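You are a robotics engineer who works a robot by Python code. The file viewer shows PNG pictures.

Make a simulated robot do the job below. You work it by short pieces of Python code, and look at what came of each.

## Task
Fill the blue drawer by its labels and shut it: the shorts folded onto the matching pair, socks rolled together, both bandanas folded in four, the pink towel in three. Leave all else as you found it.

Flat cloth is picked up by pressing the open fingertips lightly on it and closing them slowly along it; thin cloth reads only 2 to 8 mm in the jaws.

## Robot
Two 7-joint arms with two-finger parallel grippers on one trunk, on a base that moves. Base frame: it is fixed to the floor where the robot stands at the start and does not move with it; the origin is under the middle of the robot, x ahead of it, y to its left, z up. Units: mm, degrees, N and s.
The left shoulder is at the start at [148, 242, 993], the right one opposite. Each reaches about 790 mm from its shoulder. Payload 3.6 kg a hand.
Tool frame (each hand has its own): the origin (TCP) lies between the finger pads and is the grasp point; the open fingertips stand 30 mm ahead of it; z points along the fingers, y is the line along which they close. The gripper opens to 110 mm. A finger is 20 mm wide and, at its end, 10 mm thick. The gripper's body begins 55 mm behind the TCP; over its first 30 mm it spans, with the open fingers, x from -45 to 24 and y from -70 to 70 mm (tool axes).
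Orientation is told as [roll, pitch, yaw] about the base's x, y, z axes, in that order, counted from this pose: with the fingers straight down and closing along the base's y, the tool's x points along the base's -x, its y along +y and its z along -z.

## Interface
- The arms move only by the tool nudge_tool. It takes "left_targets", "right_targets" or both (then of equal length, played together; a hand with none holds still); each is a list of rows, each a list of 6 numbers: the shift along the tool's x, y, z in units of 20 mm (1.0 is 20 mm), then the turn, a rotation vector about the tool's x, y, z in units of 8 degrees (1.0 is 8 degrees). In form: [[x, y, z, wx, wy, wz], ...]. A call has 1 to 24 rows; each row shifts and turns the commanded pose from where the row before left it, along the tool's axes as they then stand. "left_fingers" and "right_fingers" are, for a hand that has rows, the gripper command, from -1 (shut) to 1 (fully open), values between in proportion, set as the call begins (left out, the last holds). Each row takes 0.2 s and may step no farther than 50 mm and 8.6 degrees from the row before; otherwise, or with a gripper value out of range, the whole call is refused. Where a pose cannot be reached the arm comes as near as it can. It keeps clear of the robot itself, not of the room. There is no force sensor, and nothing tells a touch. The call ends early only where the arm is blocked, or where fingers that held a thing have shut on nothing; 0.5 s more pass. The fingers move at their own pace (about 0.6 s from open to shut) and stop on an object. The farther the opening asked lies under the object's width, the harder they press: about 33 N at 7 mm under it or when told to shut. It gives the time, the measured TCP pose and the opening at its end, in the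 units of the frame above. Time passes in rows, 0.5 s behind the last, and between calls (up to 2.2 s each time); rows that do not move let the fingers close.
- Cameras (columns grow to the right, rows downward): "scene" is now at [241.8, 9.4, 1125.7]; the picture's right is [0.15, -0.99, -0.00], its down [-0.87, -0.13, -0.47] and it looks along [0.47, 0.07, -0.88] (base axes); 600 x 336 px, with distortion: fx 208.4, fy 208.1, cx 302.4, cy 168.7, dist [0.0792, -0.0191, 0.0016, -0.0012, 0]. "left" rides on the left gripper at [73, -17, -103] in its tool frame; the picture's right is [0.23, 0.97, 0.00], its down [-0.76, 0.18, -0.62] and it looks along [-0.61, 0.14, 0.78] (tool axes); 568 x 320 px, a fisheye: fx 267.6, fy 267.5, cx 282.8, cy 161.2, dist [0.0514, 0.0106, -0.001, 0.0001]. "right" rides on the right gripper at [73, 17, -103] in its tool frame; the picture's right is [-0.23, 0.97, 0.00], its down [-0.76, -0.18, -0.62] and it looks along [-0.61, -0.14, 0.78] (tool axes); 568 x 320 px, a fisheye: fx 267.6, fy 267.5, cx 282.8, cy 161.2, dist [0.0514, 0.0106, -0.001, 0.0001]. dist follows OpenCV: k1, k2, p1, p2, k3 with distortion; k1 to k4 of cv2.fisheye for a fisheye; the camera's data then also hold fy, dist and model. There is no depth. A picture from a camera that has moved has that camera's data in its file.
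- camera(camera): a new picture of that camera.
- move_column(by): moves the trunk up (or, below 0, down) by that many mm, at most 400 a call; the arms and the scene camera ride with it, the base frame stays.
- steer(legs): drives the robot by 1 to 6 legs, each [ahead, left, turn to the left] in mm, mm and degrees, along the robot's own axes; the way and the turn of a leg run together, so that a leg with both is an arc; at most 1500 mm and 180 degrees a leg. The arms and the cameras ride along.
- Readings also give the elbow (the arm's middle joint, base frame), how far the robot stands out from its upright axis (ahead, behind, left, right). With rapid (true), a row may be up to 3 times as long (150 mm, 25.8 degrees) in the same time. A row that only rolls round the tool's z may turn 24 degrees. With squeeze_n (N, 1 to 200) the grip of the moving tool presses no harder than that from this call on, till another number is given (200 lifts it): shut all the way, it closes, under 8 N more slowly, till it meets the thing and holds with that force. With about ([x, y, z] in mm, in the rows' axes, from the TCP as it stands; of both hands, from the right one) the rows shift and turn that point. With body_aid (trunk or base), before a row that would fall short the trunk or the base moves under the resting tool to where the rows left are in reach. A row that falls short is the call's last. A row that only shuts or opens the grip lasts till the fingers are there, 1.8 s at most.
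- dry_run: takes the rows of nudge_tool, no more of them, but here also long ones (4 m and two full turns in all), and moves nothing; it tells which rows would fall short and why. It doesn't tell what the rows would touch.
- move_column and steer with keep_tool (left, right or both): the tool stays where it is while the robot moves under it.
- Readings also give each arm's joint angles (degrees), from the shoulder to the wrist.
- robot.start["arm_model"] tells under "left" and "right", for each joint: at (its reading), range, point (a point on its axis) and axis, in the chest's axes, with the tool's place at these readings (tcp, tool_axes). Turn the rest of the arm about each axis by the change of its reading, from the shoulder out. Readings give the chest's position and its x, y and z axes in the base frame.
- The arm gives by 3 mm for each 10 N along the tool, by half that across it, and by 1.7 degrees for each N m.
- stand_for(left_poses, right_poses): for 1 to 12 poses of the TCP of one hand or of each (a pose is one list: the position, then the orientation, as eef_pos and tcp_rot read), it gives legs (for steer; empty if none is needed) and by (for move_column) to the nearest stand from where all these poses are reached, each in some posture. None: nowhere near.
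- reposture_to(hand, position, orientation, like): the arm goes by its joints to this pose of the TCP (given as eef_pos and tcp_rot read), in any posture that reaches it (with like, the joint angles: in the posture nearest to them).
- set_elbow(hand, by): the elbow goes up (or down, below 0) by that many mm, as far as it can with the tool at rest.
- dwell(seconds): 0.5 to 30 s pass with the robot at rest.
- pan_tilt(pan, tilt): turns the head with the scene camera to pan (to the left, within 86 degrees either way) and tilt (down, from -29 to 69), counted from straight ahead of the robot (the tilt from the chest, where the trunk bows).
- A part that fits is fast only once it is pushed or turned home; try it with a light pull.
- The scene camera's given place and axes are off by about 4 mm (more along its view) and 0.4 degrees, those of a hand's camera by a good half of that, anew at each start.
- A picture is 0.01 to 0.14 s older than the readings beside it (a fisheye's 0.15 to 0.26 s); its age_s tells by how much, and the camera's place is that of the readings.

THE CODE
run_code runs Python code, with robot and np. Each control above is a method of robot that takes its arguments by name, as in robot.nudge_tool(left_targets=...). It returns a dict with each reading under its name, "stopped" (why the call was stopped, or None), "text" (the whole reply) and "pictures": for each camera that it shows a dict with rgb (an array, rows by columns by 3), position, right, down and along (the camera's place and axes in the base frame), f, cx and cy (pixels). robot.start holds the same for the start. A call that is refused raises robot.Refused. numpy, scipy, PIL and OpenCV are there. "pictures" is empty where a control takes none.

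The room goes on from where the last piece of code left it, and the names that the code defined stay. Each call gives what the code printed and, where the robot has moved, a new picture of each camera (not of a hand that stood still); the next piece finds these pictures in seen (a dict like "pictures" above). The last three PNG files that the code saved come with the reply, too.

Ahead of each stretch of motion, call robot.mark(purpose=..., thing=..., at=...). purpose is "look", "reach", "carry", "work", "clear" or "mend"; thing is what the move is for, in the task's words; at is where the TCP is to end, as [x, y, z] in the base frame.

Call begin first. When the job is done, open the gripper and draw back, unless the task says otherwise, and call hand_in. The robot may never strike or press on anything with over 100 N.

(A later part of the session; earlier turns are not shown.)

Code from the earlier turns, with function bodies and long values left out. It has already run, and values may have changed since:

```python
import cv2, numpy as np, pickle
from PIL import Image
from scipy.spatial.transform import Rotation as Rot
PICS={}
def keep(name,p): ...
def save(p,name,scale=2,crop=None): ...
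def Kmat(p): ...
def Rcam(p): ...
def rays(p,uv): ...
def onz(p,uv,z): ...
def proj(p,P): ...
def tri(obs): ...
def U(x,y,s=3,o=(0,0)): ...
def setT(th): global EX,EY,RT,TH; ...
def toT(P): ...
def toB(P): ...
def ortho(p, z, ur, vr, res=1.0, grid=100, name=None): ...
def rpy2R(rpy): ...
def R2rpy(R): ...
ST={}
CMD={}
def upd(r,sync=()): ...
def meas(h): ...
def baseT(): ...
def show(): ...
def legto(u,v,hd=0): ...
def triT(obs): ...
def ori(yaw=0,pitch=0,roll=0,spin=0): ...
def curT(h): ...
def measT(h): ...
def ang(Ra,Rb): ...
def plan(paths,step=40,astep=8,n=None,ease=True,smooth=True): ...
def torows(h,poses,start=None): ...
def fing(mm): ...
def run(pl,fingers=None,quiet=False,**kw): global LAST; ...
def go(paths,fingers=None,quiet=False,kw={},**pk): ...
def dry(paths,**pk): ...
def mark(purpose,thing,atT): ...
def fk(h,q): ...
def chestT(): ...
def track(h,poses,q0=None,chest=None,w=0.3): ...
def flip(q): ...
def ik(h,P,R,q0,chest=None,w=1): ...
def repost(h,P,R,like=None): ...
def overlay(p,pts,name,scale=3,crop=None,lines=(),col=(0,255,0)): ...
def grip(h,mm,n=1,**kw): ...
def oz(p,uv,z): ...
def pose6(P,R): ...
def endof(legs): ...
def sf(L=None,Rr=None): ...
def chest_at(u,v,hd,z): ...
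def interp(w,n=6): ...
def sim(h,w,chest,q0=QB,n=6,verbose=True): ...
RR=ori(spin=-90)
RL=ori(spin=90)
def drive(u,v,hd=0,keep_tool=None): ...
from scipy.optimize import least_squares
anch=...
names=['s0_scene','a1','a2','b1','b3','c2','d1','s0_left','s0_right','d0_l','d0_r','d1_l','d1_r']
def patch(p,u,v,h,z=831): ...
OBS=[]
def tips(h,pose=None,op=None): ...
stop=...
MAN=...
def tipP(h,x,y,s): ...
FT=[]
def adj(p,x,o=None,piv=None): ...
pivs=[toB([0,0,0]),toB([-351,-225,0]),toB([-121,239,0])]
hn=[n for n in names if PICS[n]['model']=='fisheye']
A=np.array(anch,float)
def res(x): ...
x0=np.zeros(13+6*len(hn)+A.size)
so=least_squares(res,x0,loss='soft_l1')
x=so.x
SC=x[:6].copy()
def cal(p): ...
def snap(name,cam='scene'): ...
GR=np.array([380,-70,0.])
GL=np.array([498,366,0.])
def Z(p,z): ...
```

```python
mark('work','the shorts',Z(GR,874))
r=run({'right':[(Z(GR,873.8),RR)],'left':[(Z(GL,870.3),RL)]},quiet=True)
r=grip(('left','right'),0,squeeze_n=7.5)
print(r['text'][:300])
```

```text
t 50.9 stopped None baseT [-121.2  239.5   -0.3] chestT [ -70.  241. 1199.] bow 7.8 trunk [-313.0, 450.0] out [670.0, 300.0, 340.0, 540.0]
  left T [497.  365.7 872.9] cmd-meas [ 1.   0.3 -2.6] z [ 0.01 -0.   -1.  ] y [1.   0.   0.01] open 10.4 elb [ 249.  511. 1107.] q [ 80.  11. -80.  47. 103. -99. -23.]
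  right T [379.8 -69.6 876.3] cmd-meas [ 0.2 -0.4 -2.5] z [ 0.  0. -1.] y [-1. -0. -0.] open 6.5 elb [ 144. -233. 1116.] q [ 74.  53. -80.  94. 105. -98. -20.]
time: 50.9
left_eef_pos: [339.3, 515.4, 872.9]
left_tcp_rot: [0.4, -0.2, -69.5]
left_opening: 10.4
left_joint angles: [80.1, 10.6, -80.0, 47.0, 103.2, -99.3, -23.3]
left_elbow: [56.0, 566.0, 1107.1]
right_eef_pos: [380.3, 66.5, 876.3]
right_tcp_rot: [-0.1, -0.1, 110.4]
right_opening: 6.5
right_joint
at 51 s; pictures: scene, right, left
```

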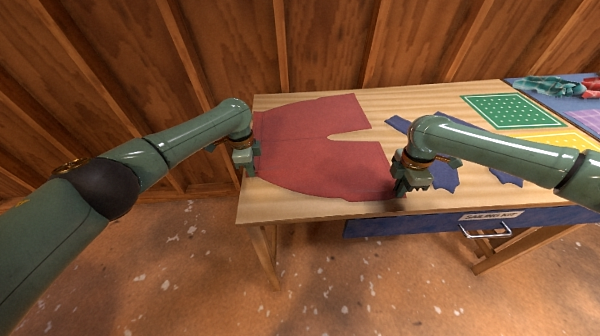

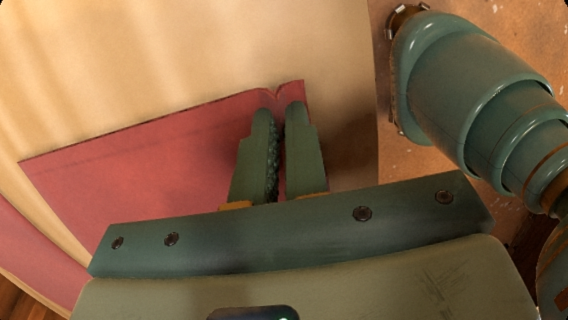

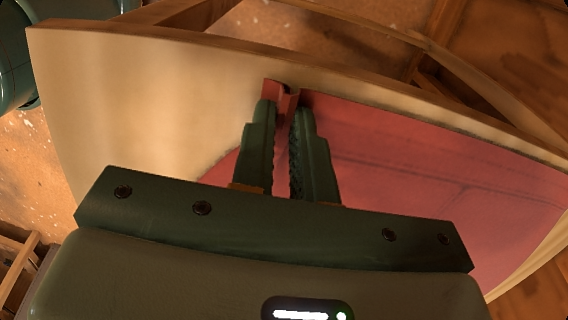

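```python
D=np.array([-215,-25,0.])
mark('work','the shorts',Z(GR+D,915))
P={'right':[(Z(GR,880),RR),(Z(GR+.2*D,900),RR),(Z(GR+D,915),RR)],'left':[(Z(GL,877),RL),(Z(GL+.2*D,897),RL),(Z(GL+D,905),RL)]}
dry(P,step=22)
go(P,{'left':0,'right':0},step=22,kw={'squeeze_n':30})
p=snap('e1'); ZC=844
ortho(p,ZC,(150,1050),(-400,500),1.0,grid=50,name='o1.png');
```

```text
rows 12 every row is in reach
t 53.8 stopped None baseT [-121.2  239.5   -0.3] chestT [ -69.  241. 1199.] bow 7.9 trunk [-313.0, 450.0] out [460.0, 300.0, 440.0, 620.0]
  left T [281.8 341.2 906. ] cmd-meas [ 1.2 -0.2 -1. ] z [ 0.01 -0.   -1.  ] y [1.   0.   0.01] open 8.3 elb [ 220.  624. 1122.] q [  83.   32.  -92.  115.  107. -104.   26.]
  right T [164.5 -95.2 915.8] cmd-meas [ 0.5  0.2 -0.8] z [ 0.  0. -1.] y [-1. -0. -0.] open 4.7 elb [ -14. -312. 1180.] q [ 67.  88. -82. 142.  98. -92.  -6.]
at 54 s; pictures: scene, right, left, o1.png
```

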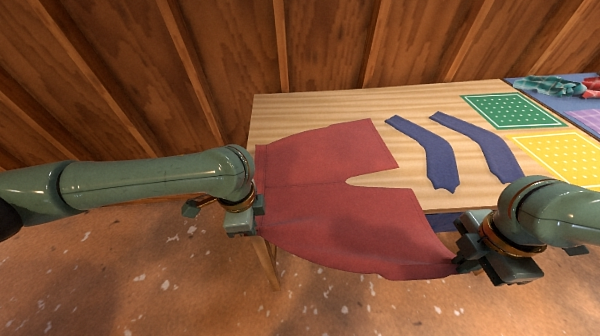

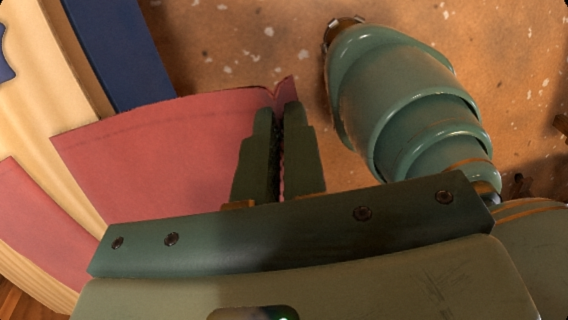

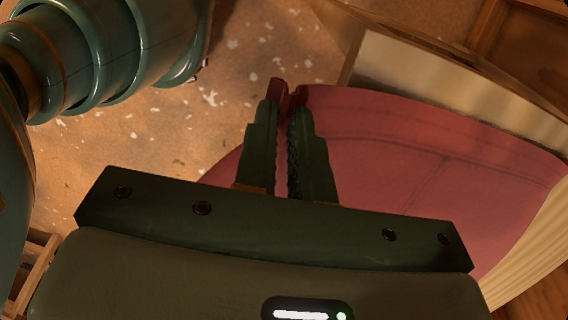

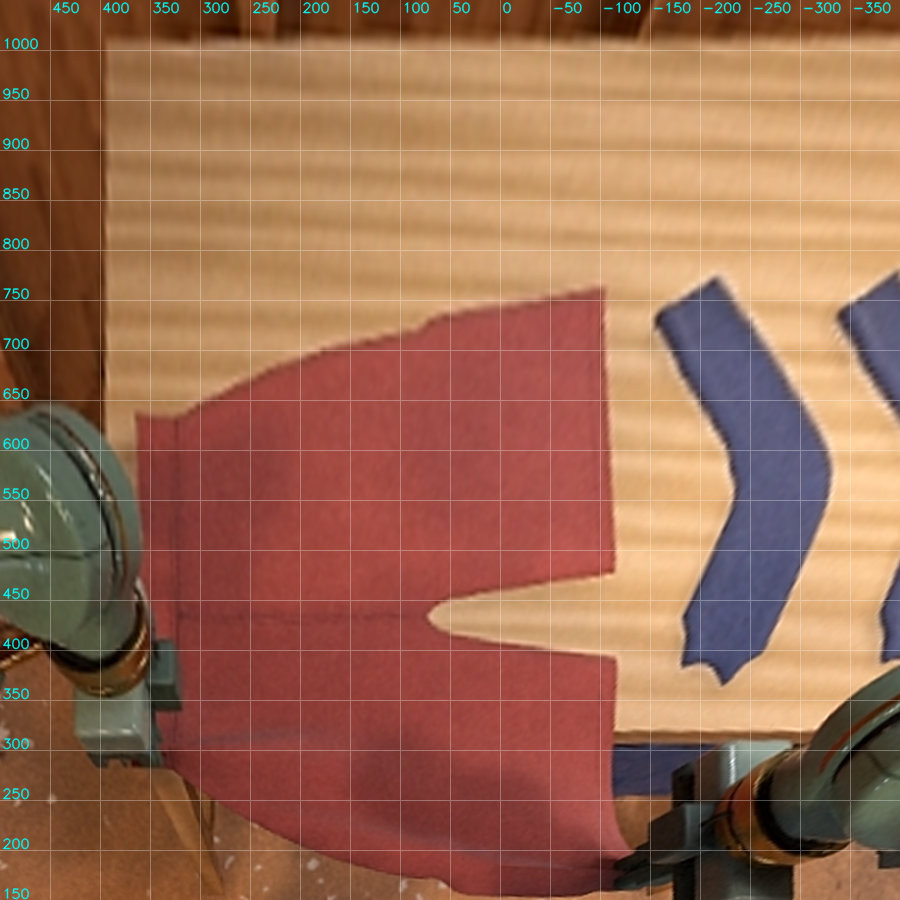

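```python
UC=432
def arcpt(r,th,v,k=.88,z0=877): 
    t=np.radians(th); return np.array([UC-r*np.cos(t),v,z0+r*k*np.sin(t)])
ths=[35,55,78,100]
P={'right':[(arcpt(268,t,-94+t/20),RR) for t in ths],'left':[(arcpt(150,t,342),RL) for t in ths]}
r=dry(P,step=30)
if 'every row' in r['text']:
    mark('work','the shorts',P['right'][-1][0])
    go(P,step=30)
    drive(115,110,0,keep_tool='both')
    upd(robot.pan_tilt(pan=0,tilt=58))
    p=snap('e2'); ortho(p,ZC,(250,950),(-300,500),1.0,grid=50,name='o1.png');
```

```text
rows 15 every row is in reach
t 57.9 stopped None baseT [-121.2  239.5   -0.3] chestT [ -68.  241. 1197.] bow 8.0 trunk [-313.0, 450.0] out [650.0, 300.0, 380.0, 480.0]
  left T [ 457.   341.6 1007.8] cmd-meas [ 1.1  0.4 -0.8] z [ 0. -0. -1.] y [ 1. -0.  0.] open 8.3 elb [ 256.  551. 1182.] q [  95.   18.  -84.   70.  123. -115.    0.]
  right T [ 477.8  -89.3 1109.5] cmd-meas [ 0.7  0.3 -0.2] z [ 0.  0. -1.] y [-1. -0. -0.] open 4.7 elb [ 213. -170. 1212.] q [ 100.   38.  -71.   62.  135. -139.  -14.]
t 63.9 stopped None baseT [116.7 111.7   0.3] chestT [ 165.  112. 1200.] bow 7.8 trunk [-313.0, 450.0] out [420.0, 300.0, 560.0, 540.0]
  left T [ 454.2  341.4 1008.8] cmd-meas [0. 0. 0.] z [ 0.  0. -1.] y [1. 0. 0.] open 8.3 elb [ 357.  614. 1192.] q [  96.   61.  -87.  138.  126. -111.   23.]
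  right T [ 475.5  -89.2 1109.9] cmd-meas [0. 0. 0.] z [ 0. -0. -1.] y [-1. -0.  0.] open 4.7 elb [ 394. -360. 1239.] q [ 108.   53.  -79.  129.  151. -126.   33.]
at 65 s; pictures: scene, right, left, o1.png
```

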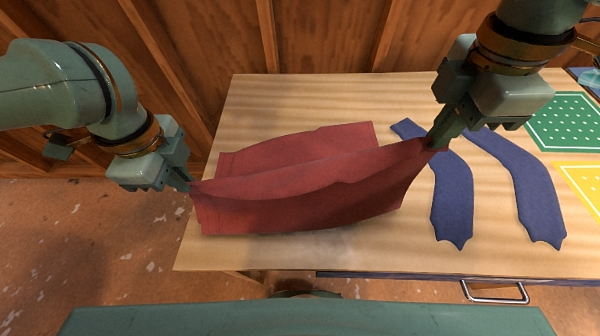

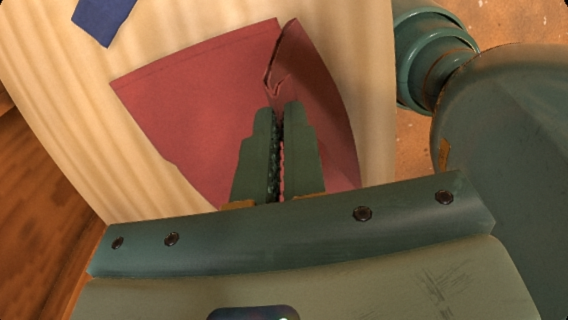

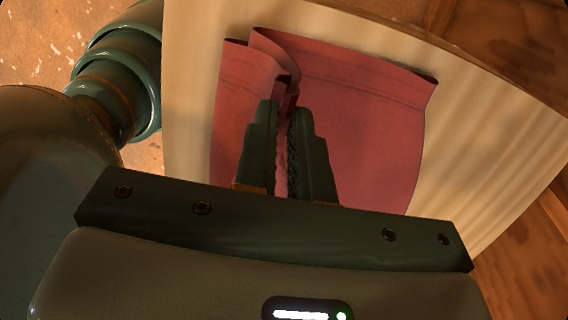

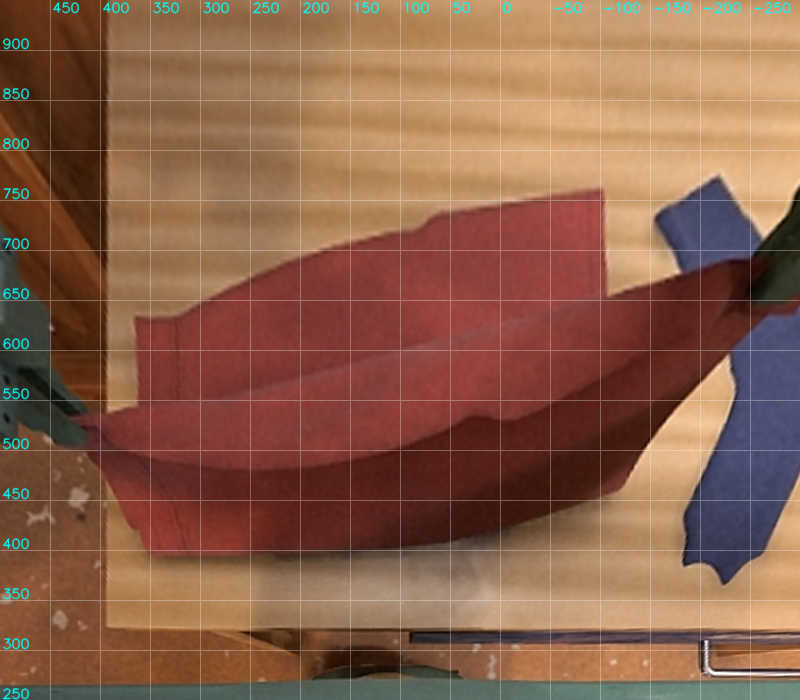

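```python
def tipat(P,R): return (np.array(P,float)-30*R[:,2],R)
def lean(a,spin): return ori(0,a,0,spin)   # a>0: fingers point back toward the robot
def arct(r,th,v,k=.9,z0=847): return arcpt(r,th,v,k,z0)
P={'right':[tipat(arct(268,125,-86),lean(8,-90)),tipat(arct(266,150,-84),lean(12,-90)),tipat((694,-83,862),lean(12,-90))],
   'left':[tipat(arct(150,125,343),lean(15,90)),tipat(arct(149,150,343),lean(28,90)),tipat((579,344,860),lean(35,90))]}
r=dry(P,step=30)
if 'every row' in r['text']:
    mark('work','the shorts',P['right'][-1][0])
    go(P,step=30)
    p=snap('e3'); ortho(p,848,(300,850),(-200,450),.6,grid=50,name='o1.png');
```

```text
rows 13 every row is in reach
t 68.2 stopped None baseT [116.6 111.8   0.3] chestT [ 165.  113. 1199.] bow 7.9 trunk [-313.0, 450.0] out [680.0, 300.0, 430.0, 390.0]
  left T [596.4 344.7 884.4] cmd-meas [-0.2 -0.7  0.2] z [-0.57 -0.   -0.82] y [ 0.82  0.   -0.57] open 7.9 elb [ 461.  479. 1124.] q [  84.   28.  -95.   62.  150. -129.   -9.]
  right T [700.1 -82.1 891.5] cmd-meas [ 0.1 -0.9 -0.2] z [-0.2  -0.   -0.98] y [-0.98  0.    0.2 ] open 4.7 elb [ 476. -201. 1103.] q [  78.   19.  -71.   51.  115. -120.  -19.]
at 68 s; pictures: scene, right, left, o1.png
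```

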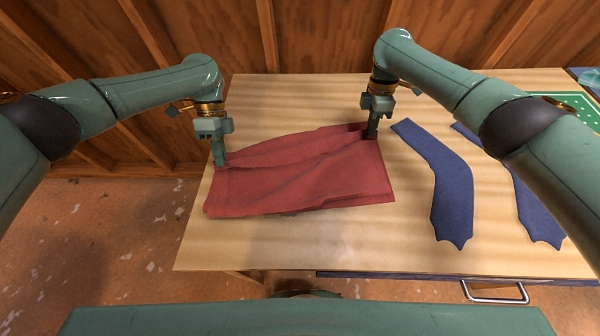

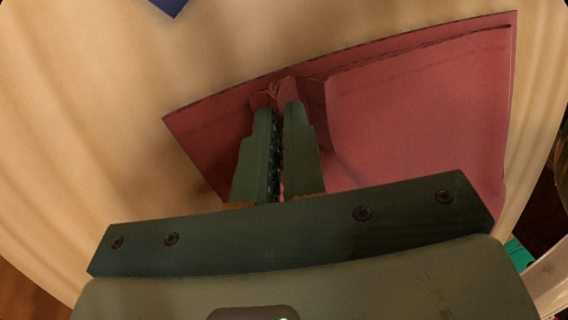

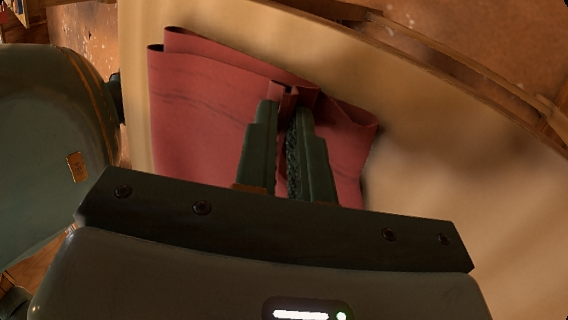

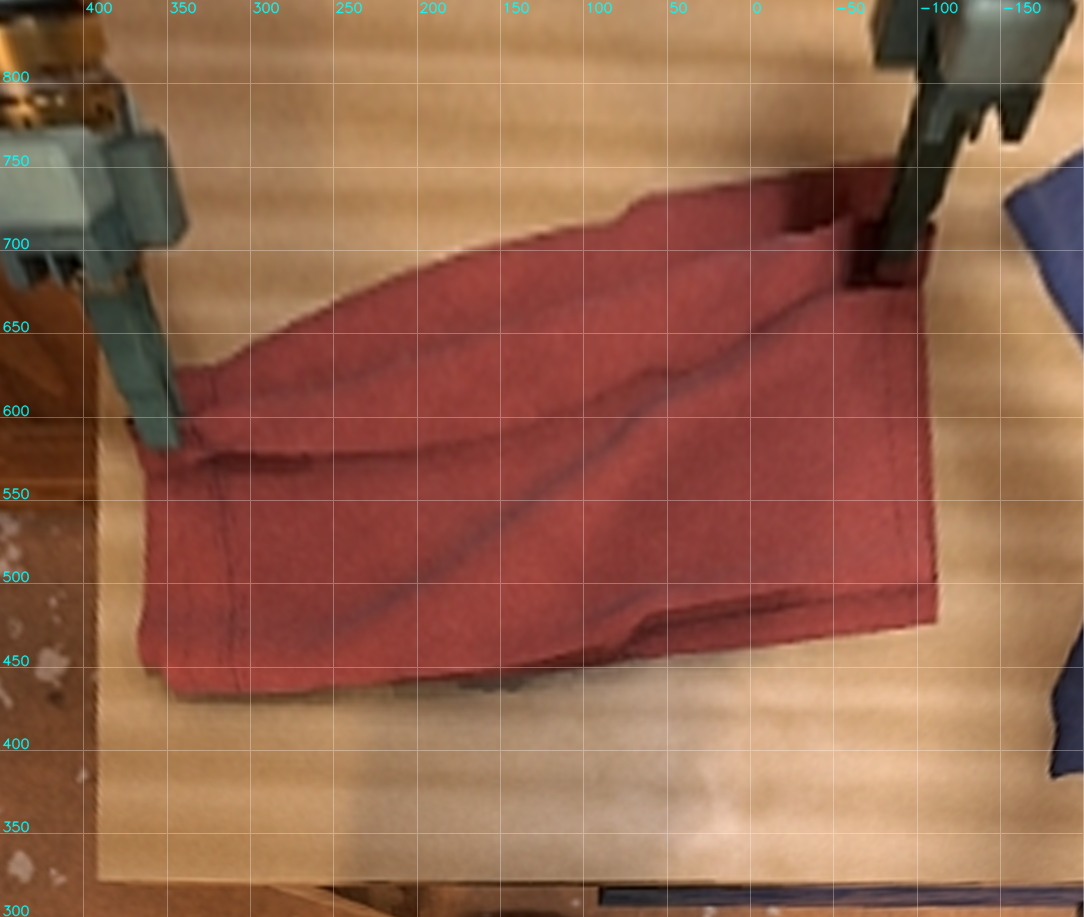

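```python
P={'right':[tipat((694,-83,858),lean(12,-90)),tipat((765,-83,855),lean(0,-90)),tipat((765,-100,900),lean(-8,-90))],
   'left':[tipat((580,344,858),lean(33,90)),tipat((650,344,857),lean(20,90)),tipat((665,360,905),lean(5,90))]}
r=dry(P,step=25)
if 'every row' in r['text']:
    mark('clear','the shorts',P['right'][-1][0])
    grip(('left','right'),26,squeeze_n=200,quiet=True)
    go(P,step=25)
    p=snap('e4'); ortho(p,848,(300,850),(-200,450),.6,grid=50,name='o1.png');
```

```text
rows 6 every row is in reach
t 71.1 stopped None baseT [116.6 111.8   0.3] chestT [ 165.  112. 1199.] bow 7.9 trunk [-313.0, 450.0] out [690.0, 300.0, 480.0, 410.0]
  left T [667.8 360.4 934.6] cmd-meas [-0.2 -0.4  0.3] z [-0.09 -0.   -1.  ] y [ 1.   -0.   -0.09] open 25.9 elb [ 443.  521. 1146.] q [  86.   37.  -84.   77.  120. -110.  -15.]
  right T [760.4 -99.7 929.6] cmd-meas [ 0.4 -0.3  0.1] z [ 0.14 -0.   -0.99] y [-0.99 -0.   -0.14] open 25.6 elb [ 473. -225. 1116.] q [  80.   23.  -69.   57.   97. -104.  -26.]
at 71 s; pictures: scene, right, left, o1.png
```

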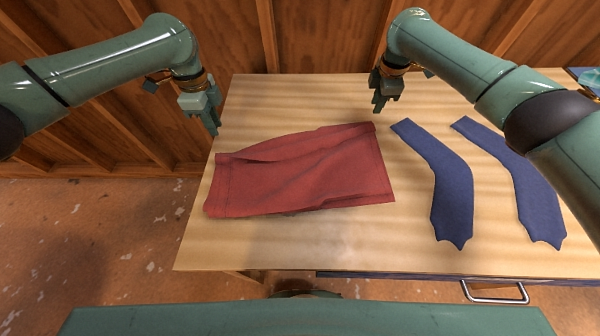

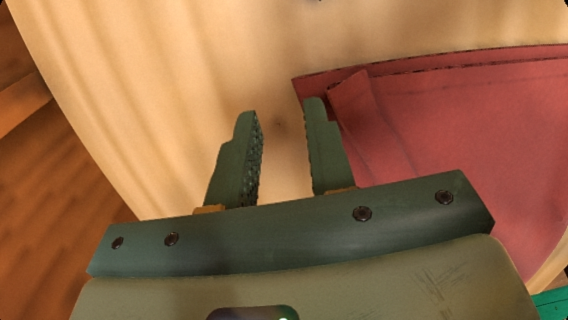

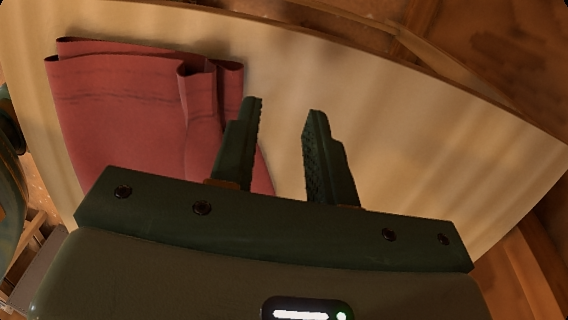

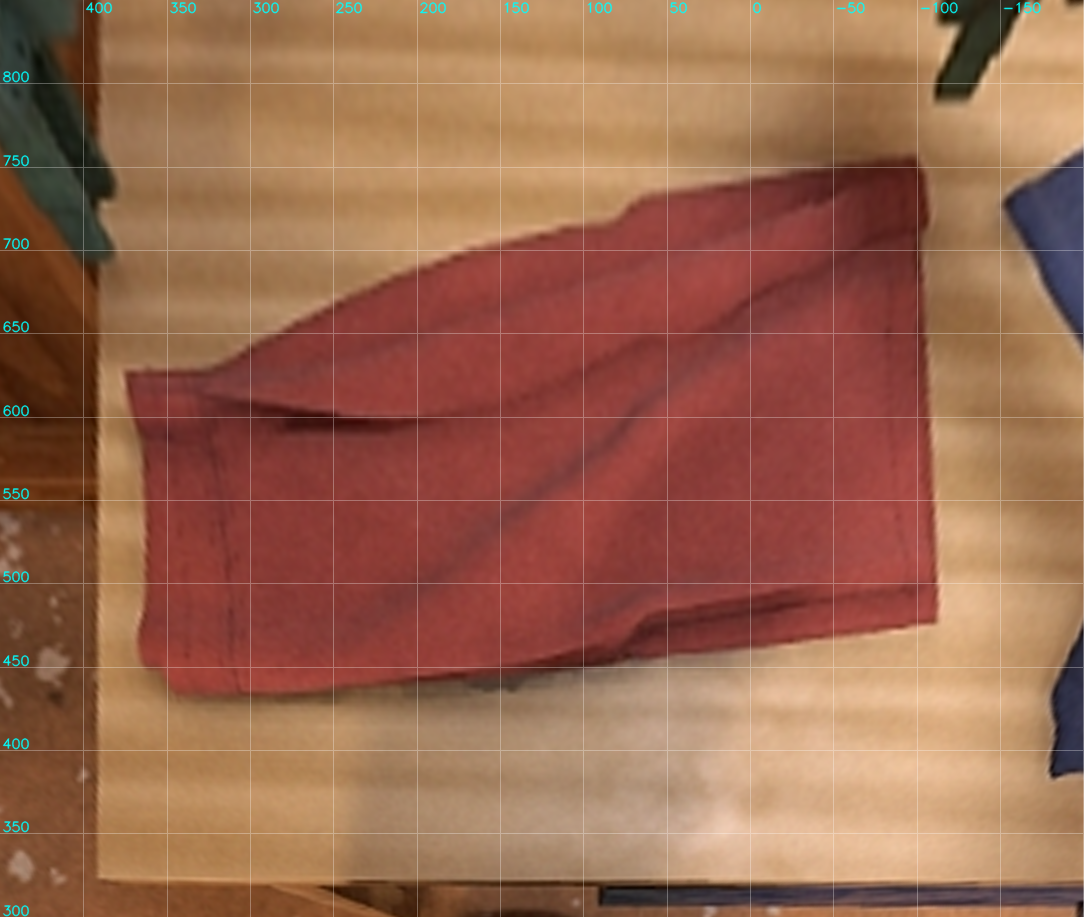

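```python
l=snap('e4_l','left'); r=snap('e4_r','right')
save(l,'v1.png',5,(30,20,300,200)); save(r,'v2.png',5,(270,30,568,290)); 
def avg(name,cam='scene',n=6):
    ps=[robot.camera(camera=cam)['pictures'][cam] for _ in range(n)]
    p=dict(ps[0]); p['rgb']=np.mean([q['rgb'].astype(float) for q in ps],0).round().astype(np.uint8); return keep(name,cal(p))
def enh(im,g=2.5):
    im=im.astype(np.float32); b=cv2.GaussianBlur(im,(0,0),25); return np.clip(b+(im-b)*g,0,255).astype(np.uint8)
p=avg('e4'); Image.fromarray(enh(ortho(p,850,(400,800),(-150,400),.4,grid=50))).save('v3.png')
```

```text
at 71 s; pictures: v1.png, v2.png, v3.png
```

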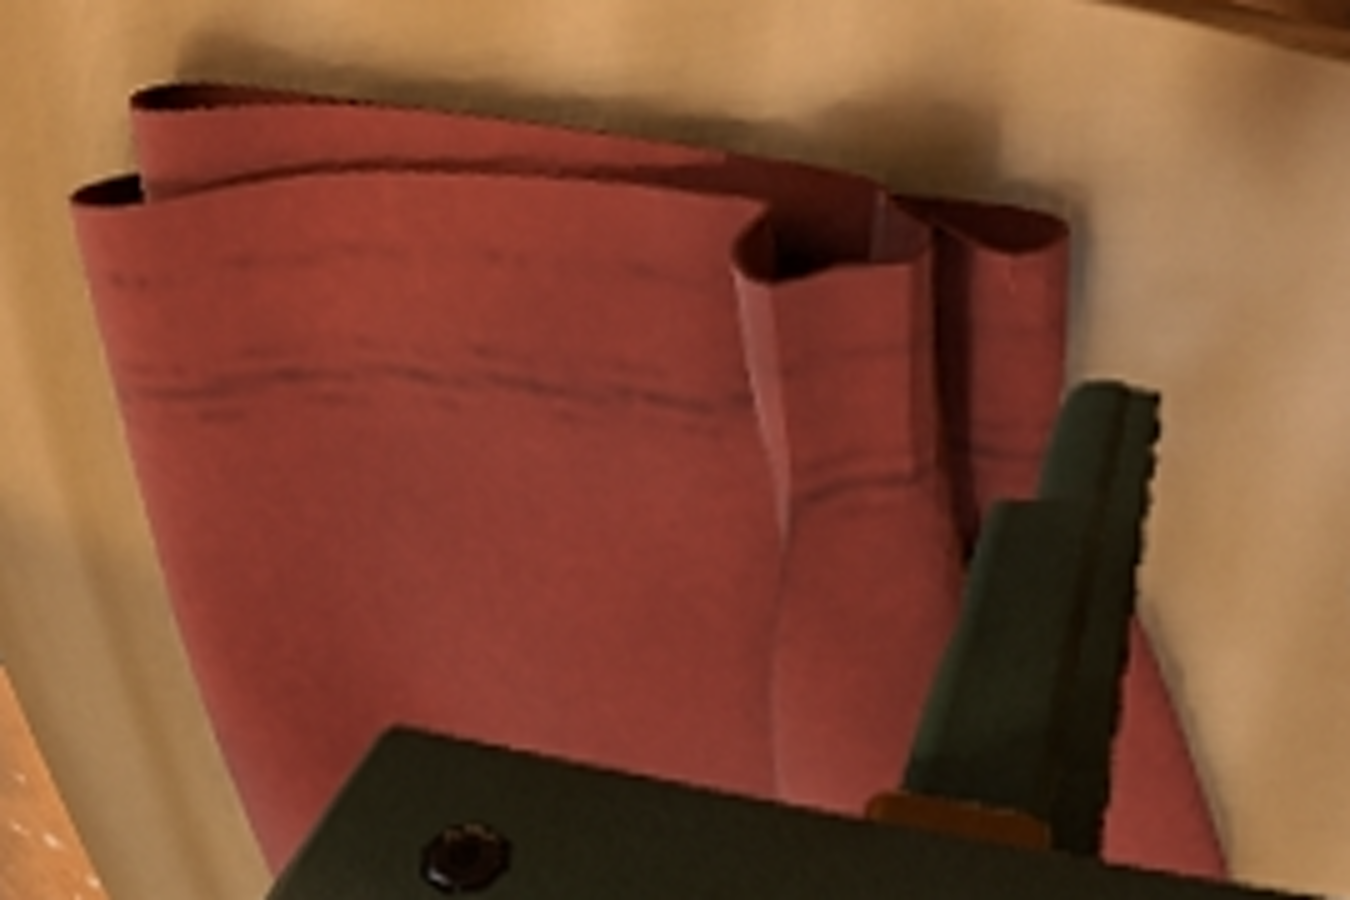

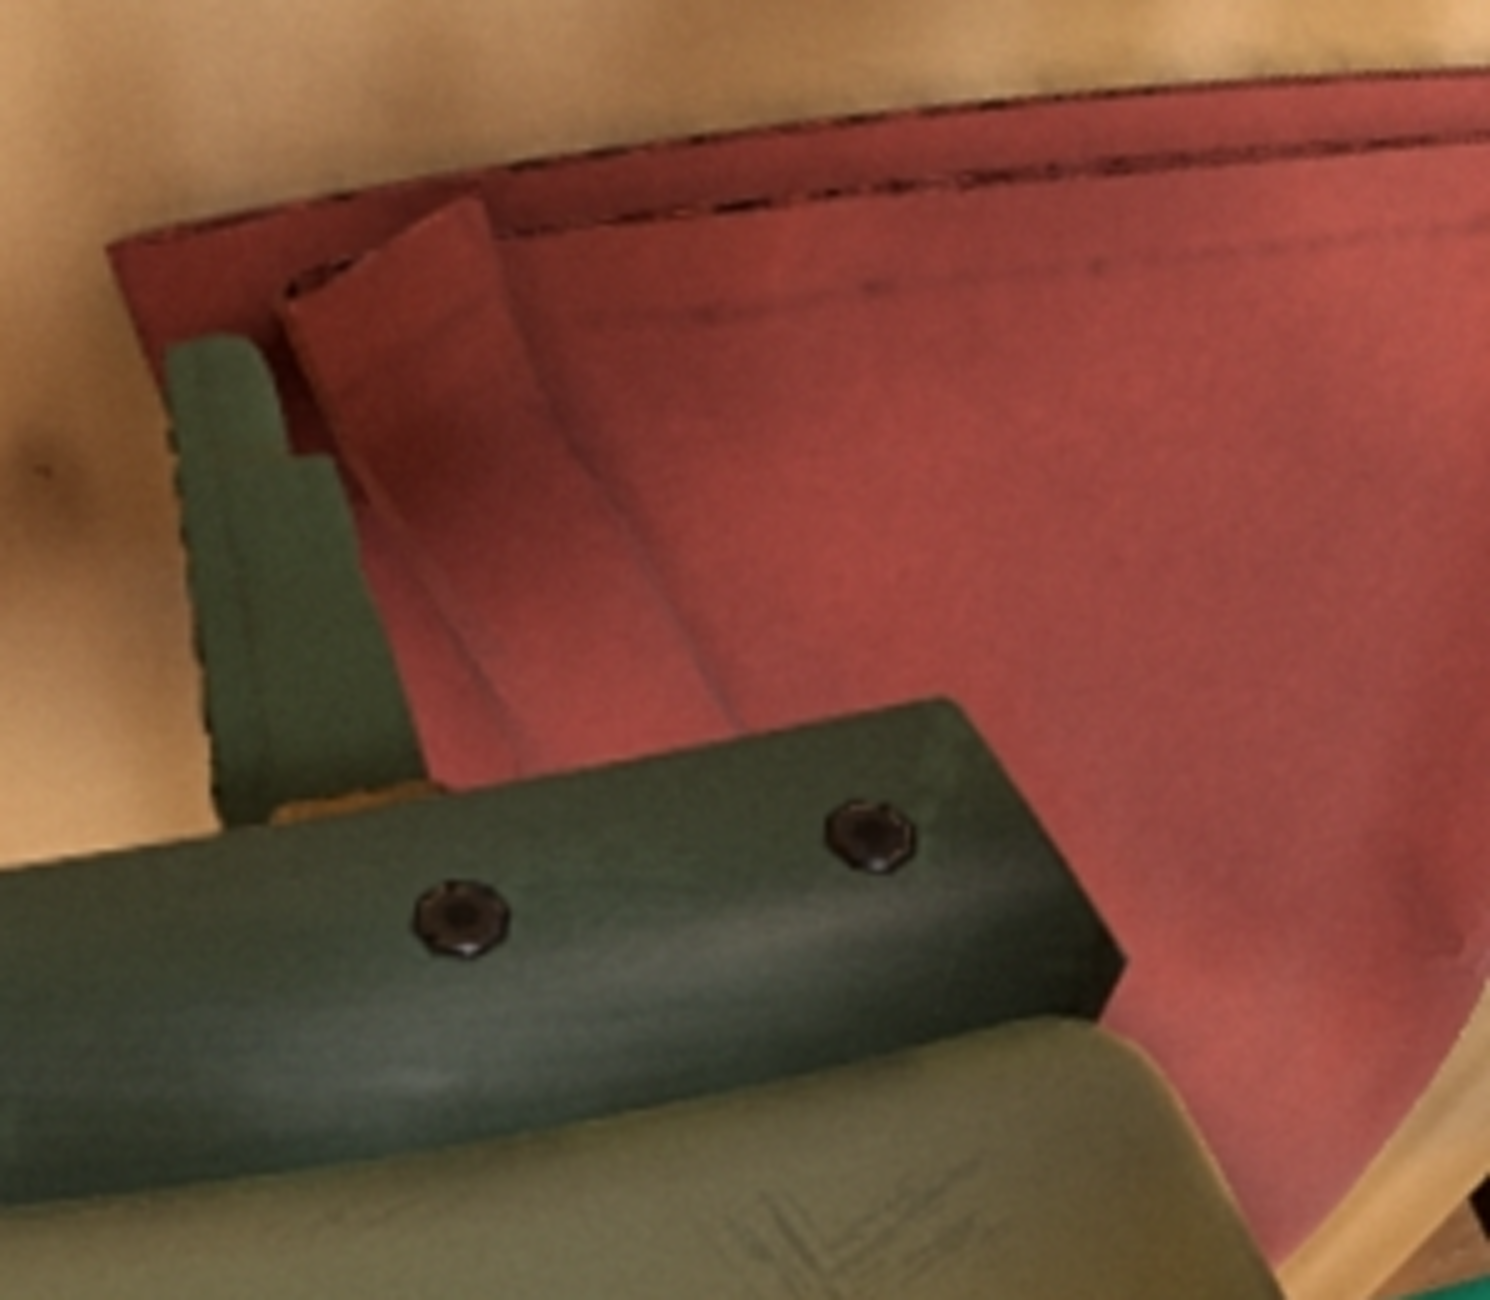

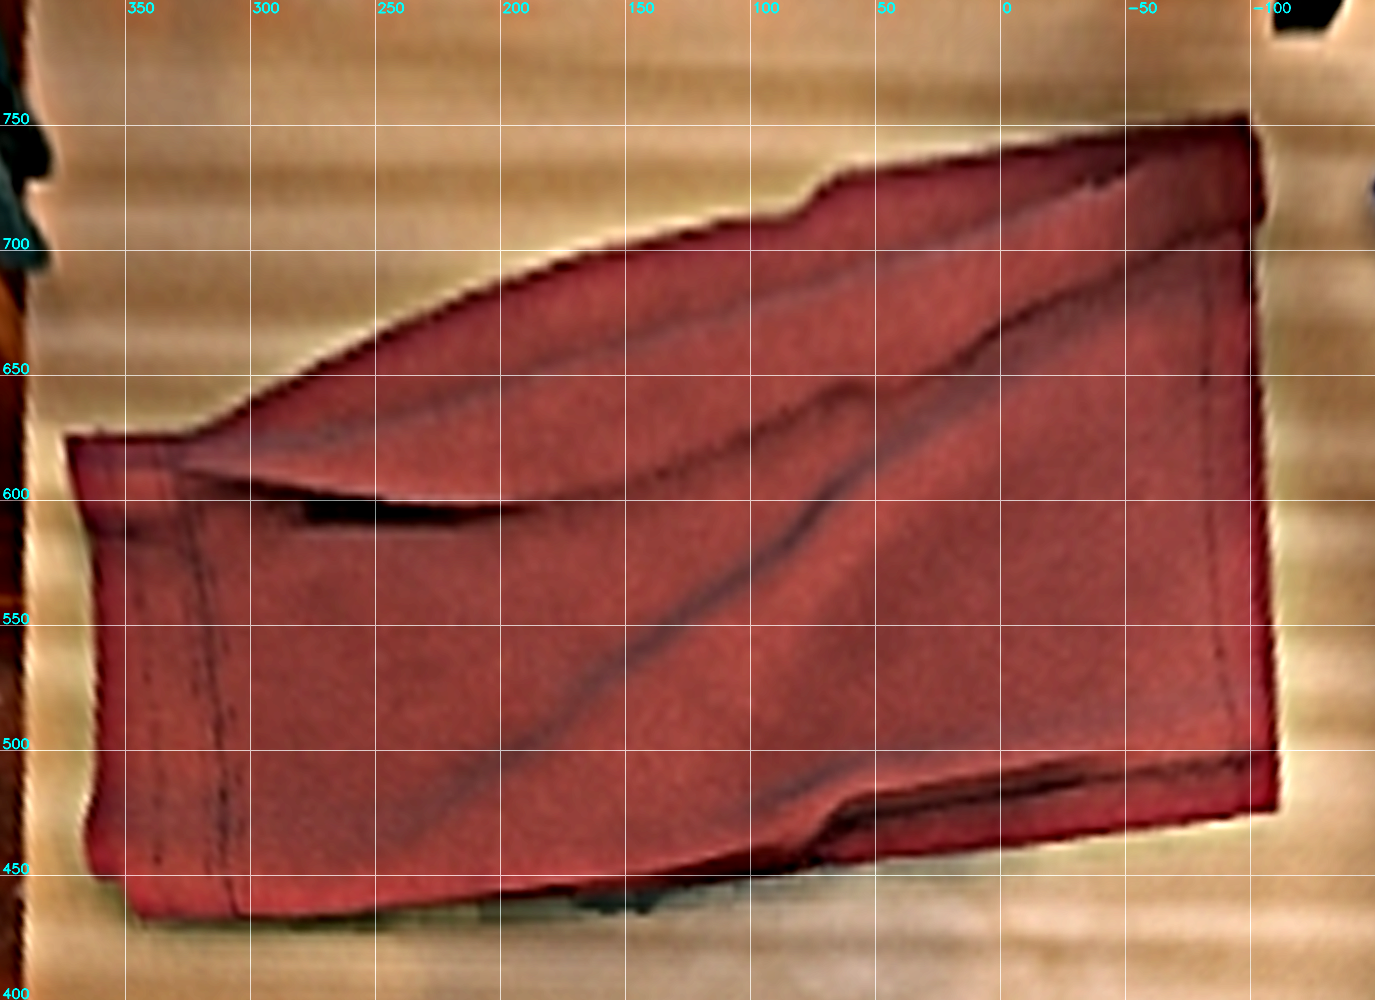

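```python
def nearcorner(P,R,op):
    s=-np.sign(R[0,1])   # finger on the robot's side
    return (np.array(P,float)-30*R[:,2]-s*op/2*R[:,1],R)
RLs,RRs=lean(-10,90),lean(-10,-90)
P={'left':[nearcorner((580,215,890),RLs,80),nearcorner((574,195,858),RLs,80),nearcorner((574,195,844),RLs,80)],
   'right':[nearcorner((640,-10,890),RRs,80),nearcorner((632,5,862),RRs,80),nearcorner((632,5,848),RRs,80)]}
r=dry(P,step=30)
if 'every row' in r['text']:
    mark('mend','the shorts',P['right'][-1][0])
    go(P,{'left':80,'right':80},step=25)
```

```text
rows 8 every row is in reach
t 73.4 stopped None baseT [116.7 111.7   0.3] chestT [ 165.  112. 1200.] bow 7.8 trunk [-313.0, 450.0] out [600.0, 300.0, 400.0, 410.0]
  left T [608.4 194.8 881.2] cmd-meas [-0.2  0.2 -0.7] z [ 0.17  0.   -0.98] y [0.98 0.   0.17] open 79.6 elb [ 464.  460. 1107.] q [ 80.  24. -91.  97.  93. -98.  14.]
  right T [665.3   5.3 886. ] cmd-meas [ 0.9 -0.3 -1.5] z [ 0.17 -0.   -0.99] y [-0.99  0.   -0.17] open 79.2 elb [ 459. -226. 1079.] q [  73.   24.  -76.   85.   91. -104.    2.]
at 73 s; pictures: scene, right, left
```

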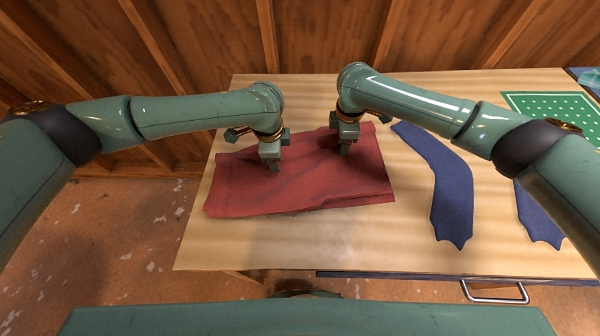

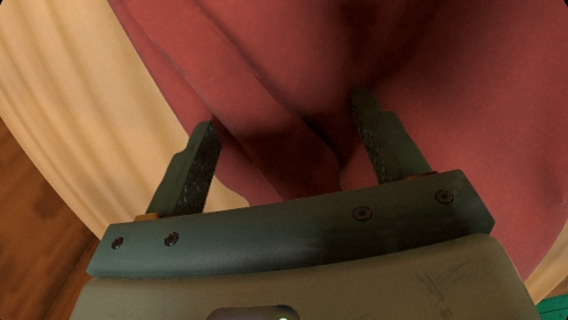

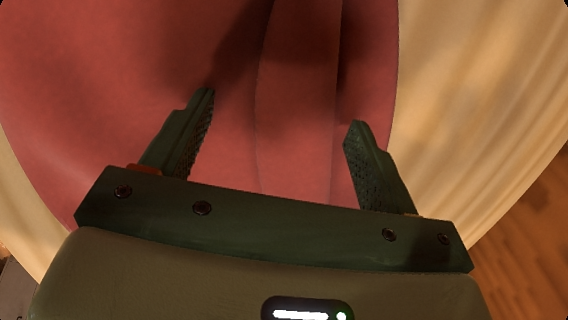

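```python
P={'left':[nearcorner((584,195,848),RLs,80),nearcorner((712,195,848),RLs,80),nearcorner((720,230,900),RLs,80)],
   'right':[nearcorner((642,5,853),RRs,80),nearcorner((756,5,853),RRs,80),nearcorner((760,-30,905),RRs,80)]}
r=dry(P,step=18)
if 'every row' in r['text']:
    mark('mend','the shorts',P['right'][-1][0])
    go(P,step=18)
    p=avg('e5'); Image.fromarray(enh(ortho(p,850,(400,800),(-150,400),.4,grid=50))).save('v3.png')
```

```text
rows 13 every row is in reach
t 76.6 stopped None baseT [116.6 111.8   0.3] chestT [ 165.  112. 1199.] bow 7.9 trunk [-313.0, 450.0] out [730.0, 300.0, 360.0, 330.0]
  left T [754.7 230.  936.7] cmd-meas [-0.5  0.  -0.2] z [ 0.17 -0.   -0.98] y [0.98 0.   0.17] open 79.6 elb [ 486.  401. 1136.] q [ 86.  13. -80.  56.  99. -98. -18.]
  right T [794.  -29.9 941.7] cmd-meas [ 0.2 -0.1 -0.2] z [ 0.17  0.   -0.98] y [-0.98  0.   -0.17] open 79.6 elb [ 492. -140. 1133.] q [  84.    7.  -66.   38.   90. -100.  -31.]
at 77 s; pictures: scene, right, left, v3.png
```

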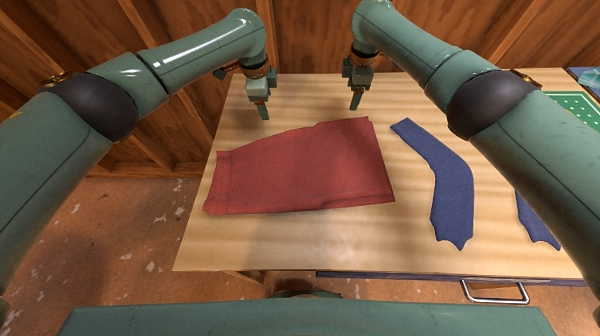

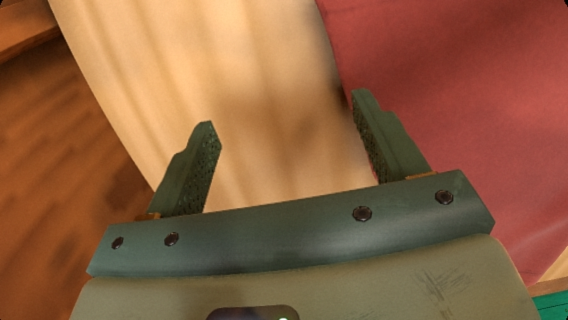

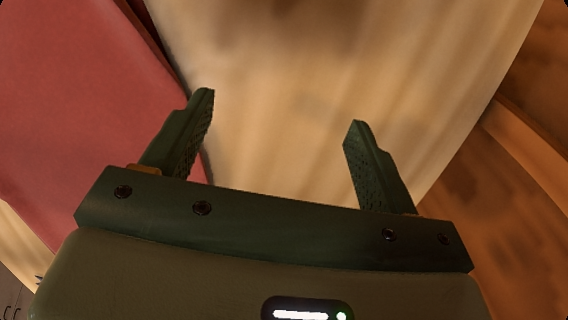

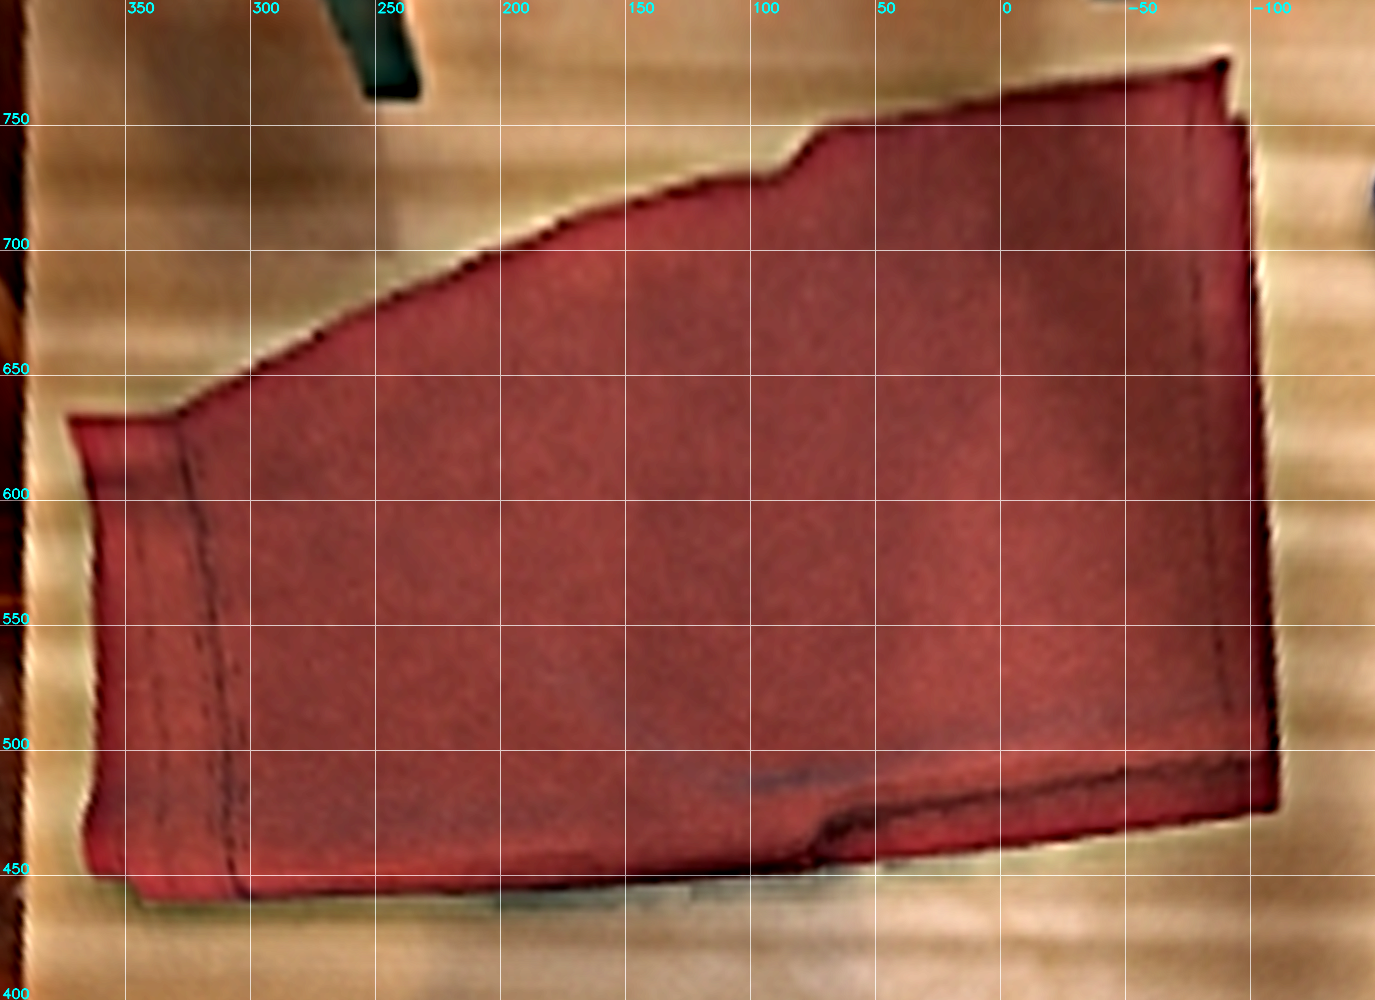

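```python
def circ(u,v,z,r): return [(u+r*np.cos(a),v+r*np.sin(a),z) for a in np.linspace(0,2*np.pi,25)]
overlay(PICS['d1_r'],[(-121,239,z) for z in(0,300,500,600,734,830,950)],'v1.png',4,(340,0,568,290),[circ(-121,239,z,r) for z,r in[(100,250),(500,150),(734,100),(830,100)]])
overlay(PICS['e2'] if False else PICS['d0_r'],[(-351,-225,z) for z in(0,300,500,600,734,830,950)],'v2.png',2,(340,0,568,290),[circ(-351,-225,z,r) for z,r in[(100,250),(500,150),(734,100),(830,100)]])
ortho(PICS['e5'],846,(300,850),(-650,-100),.5,grid=50,name='o1.png');
```

```text
at 77 s; pictures: v1.png, v2.png, o1.png
```

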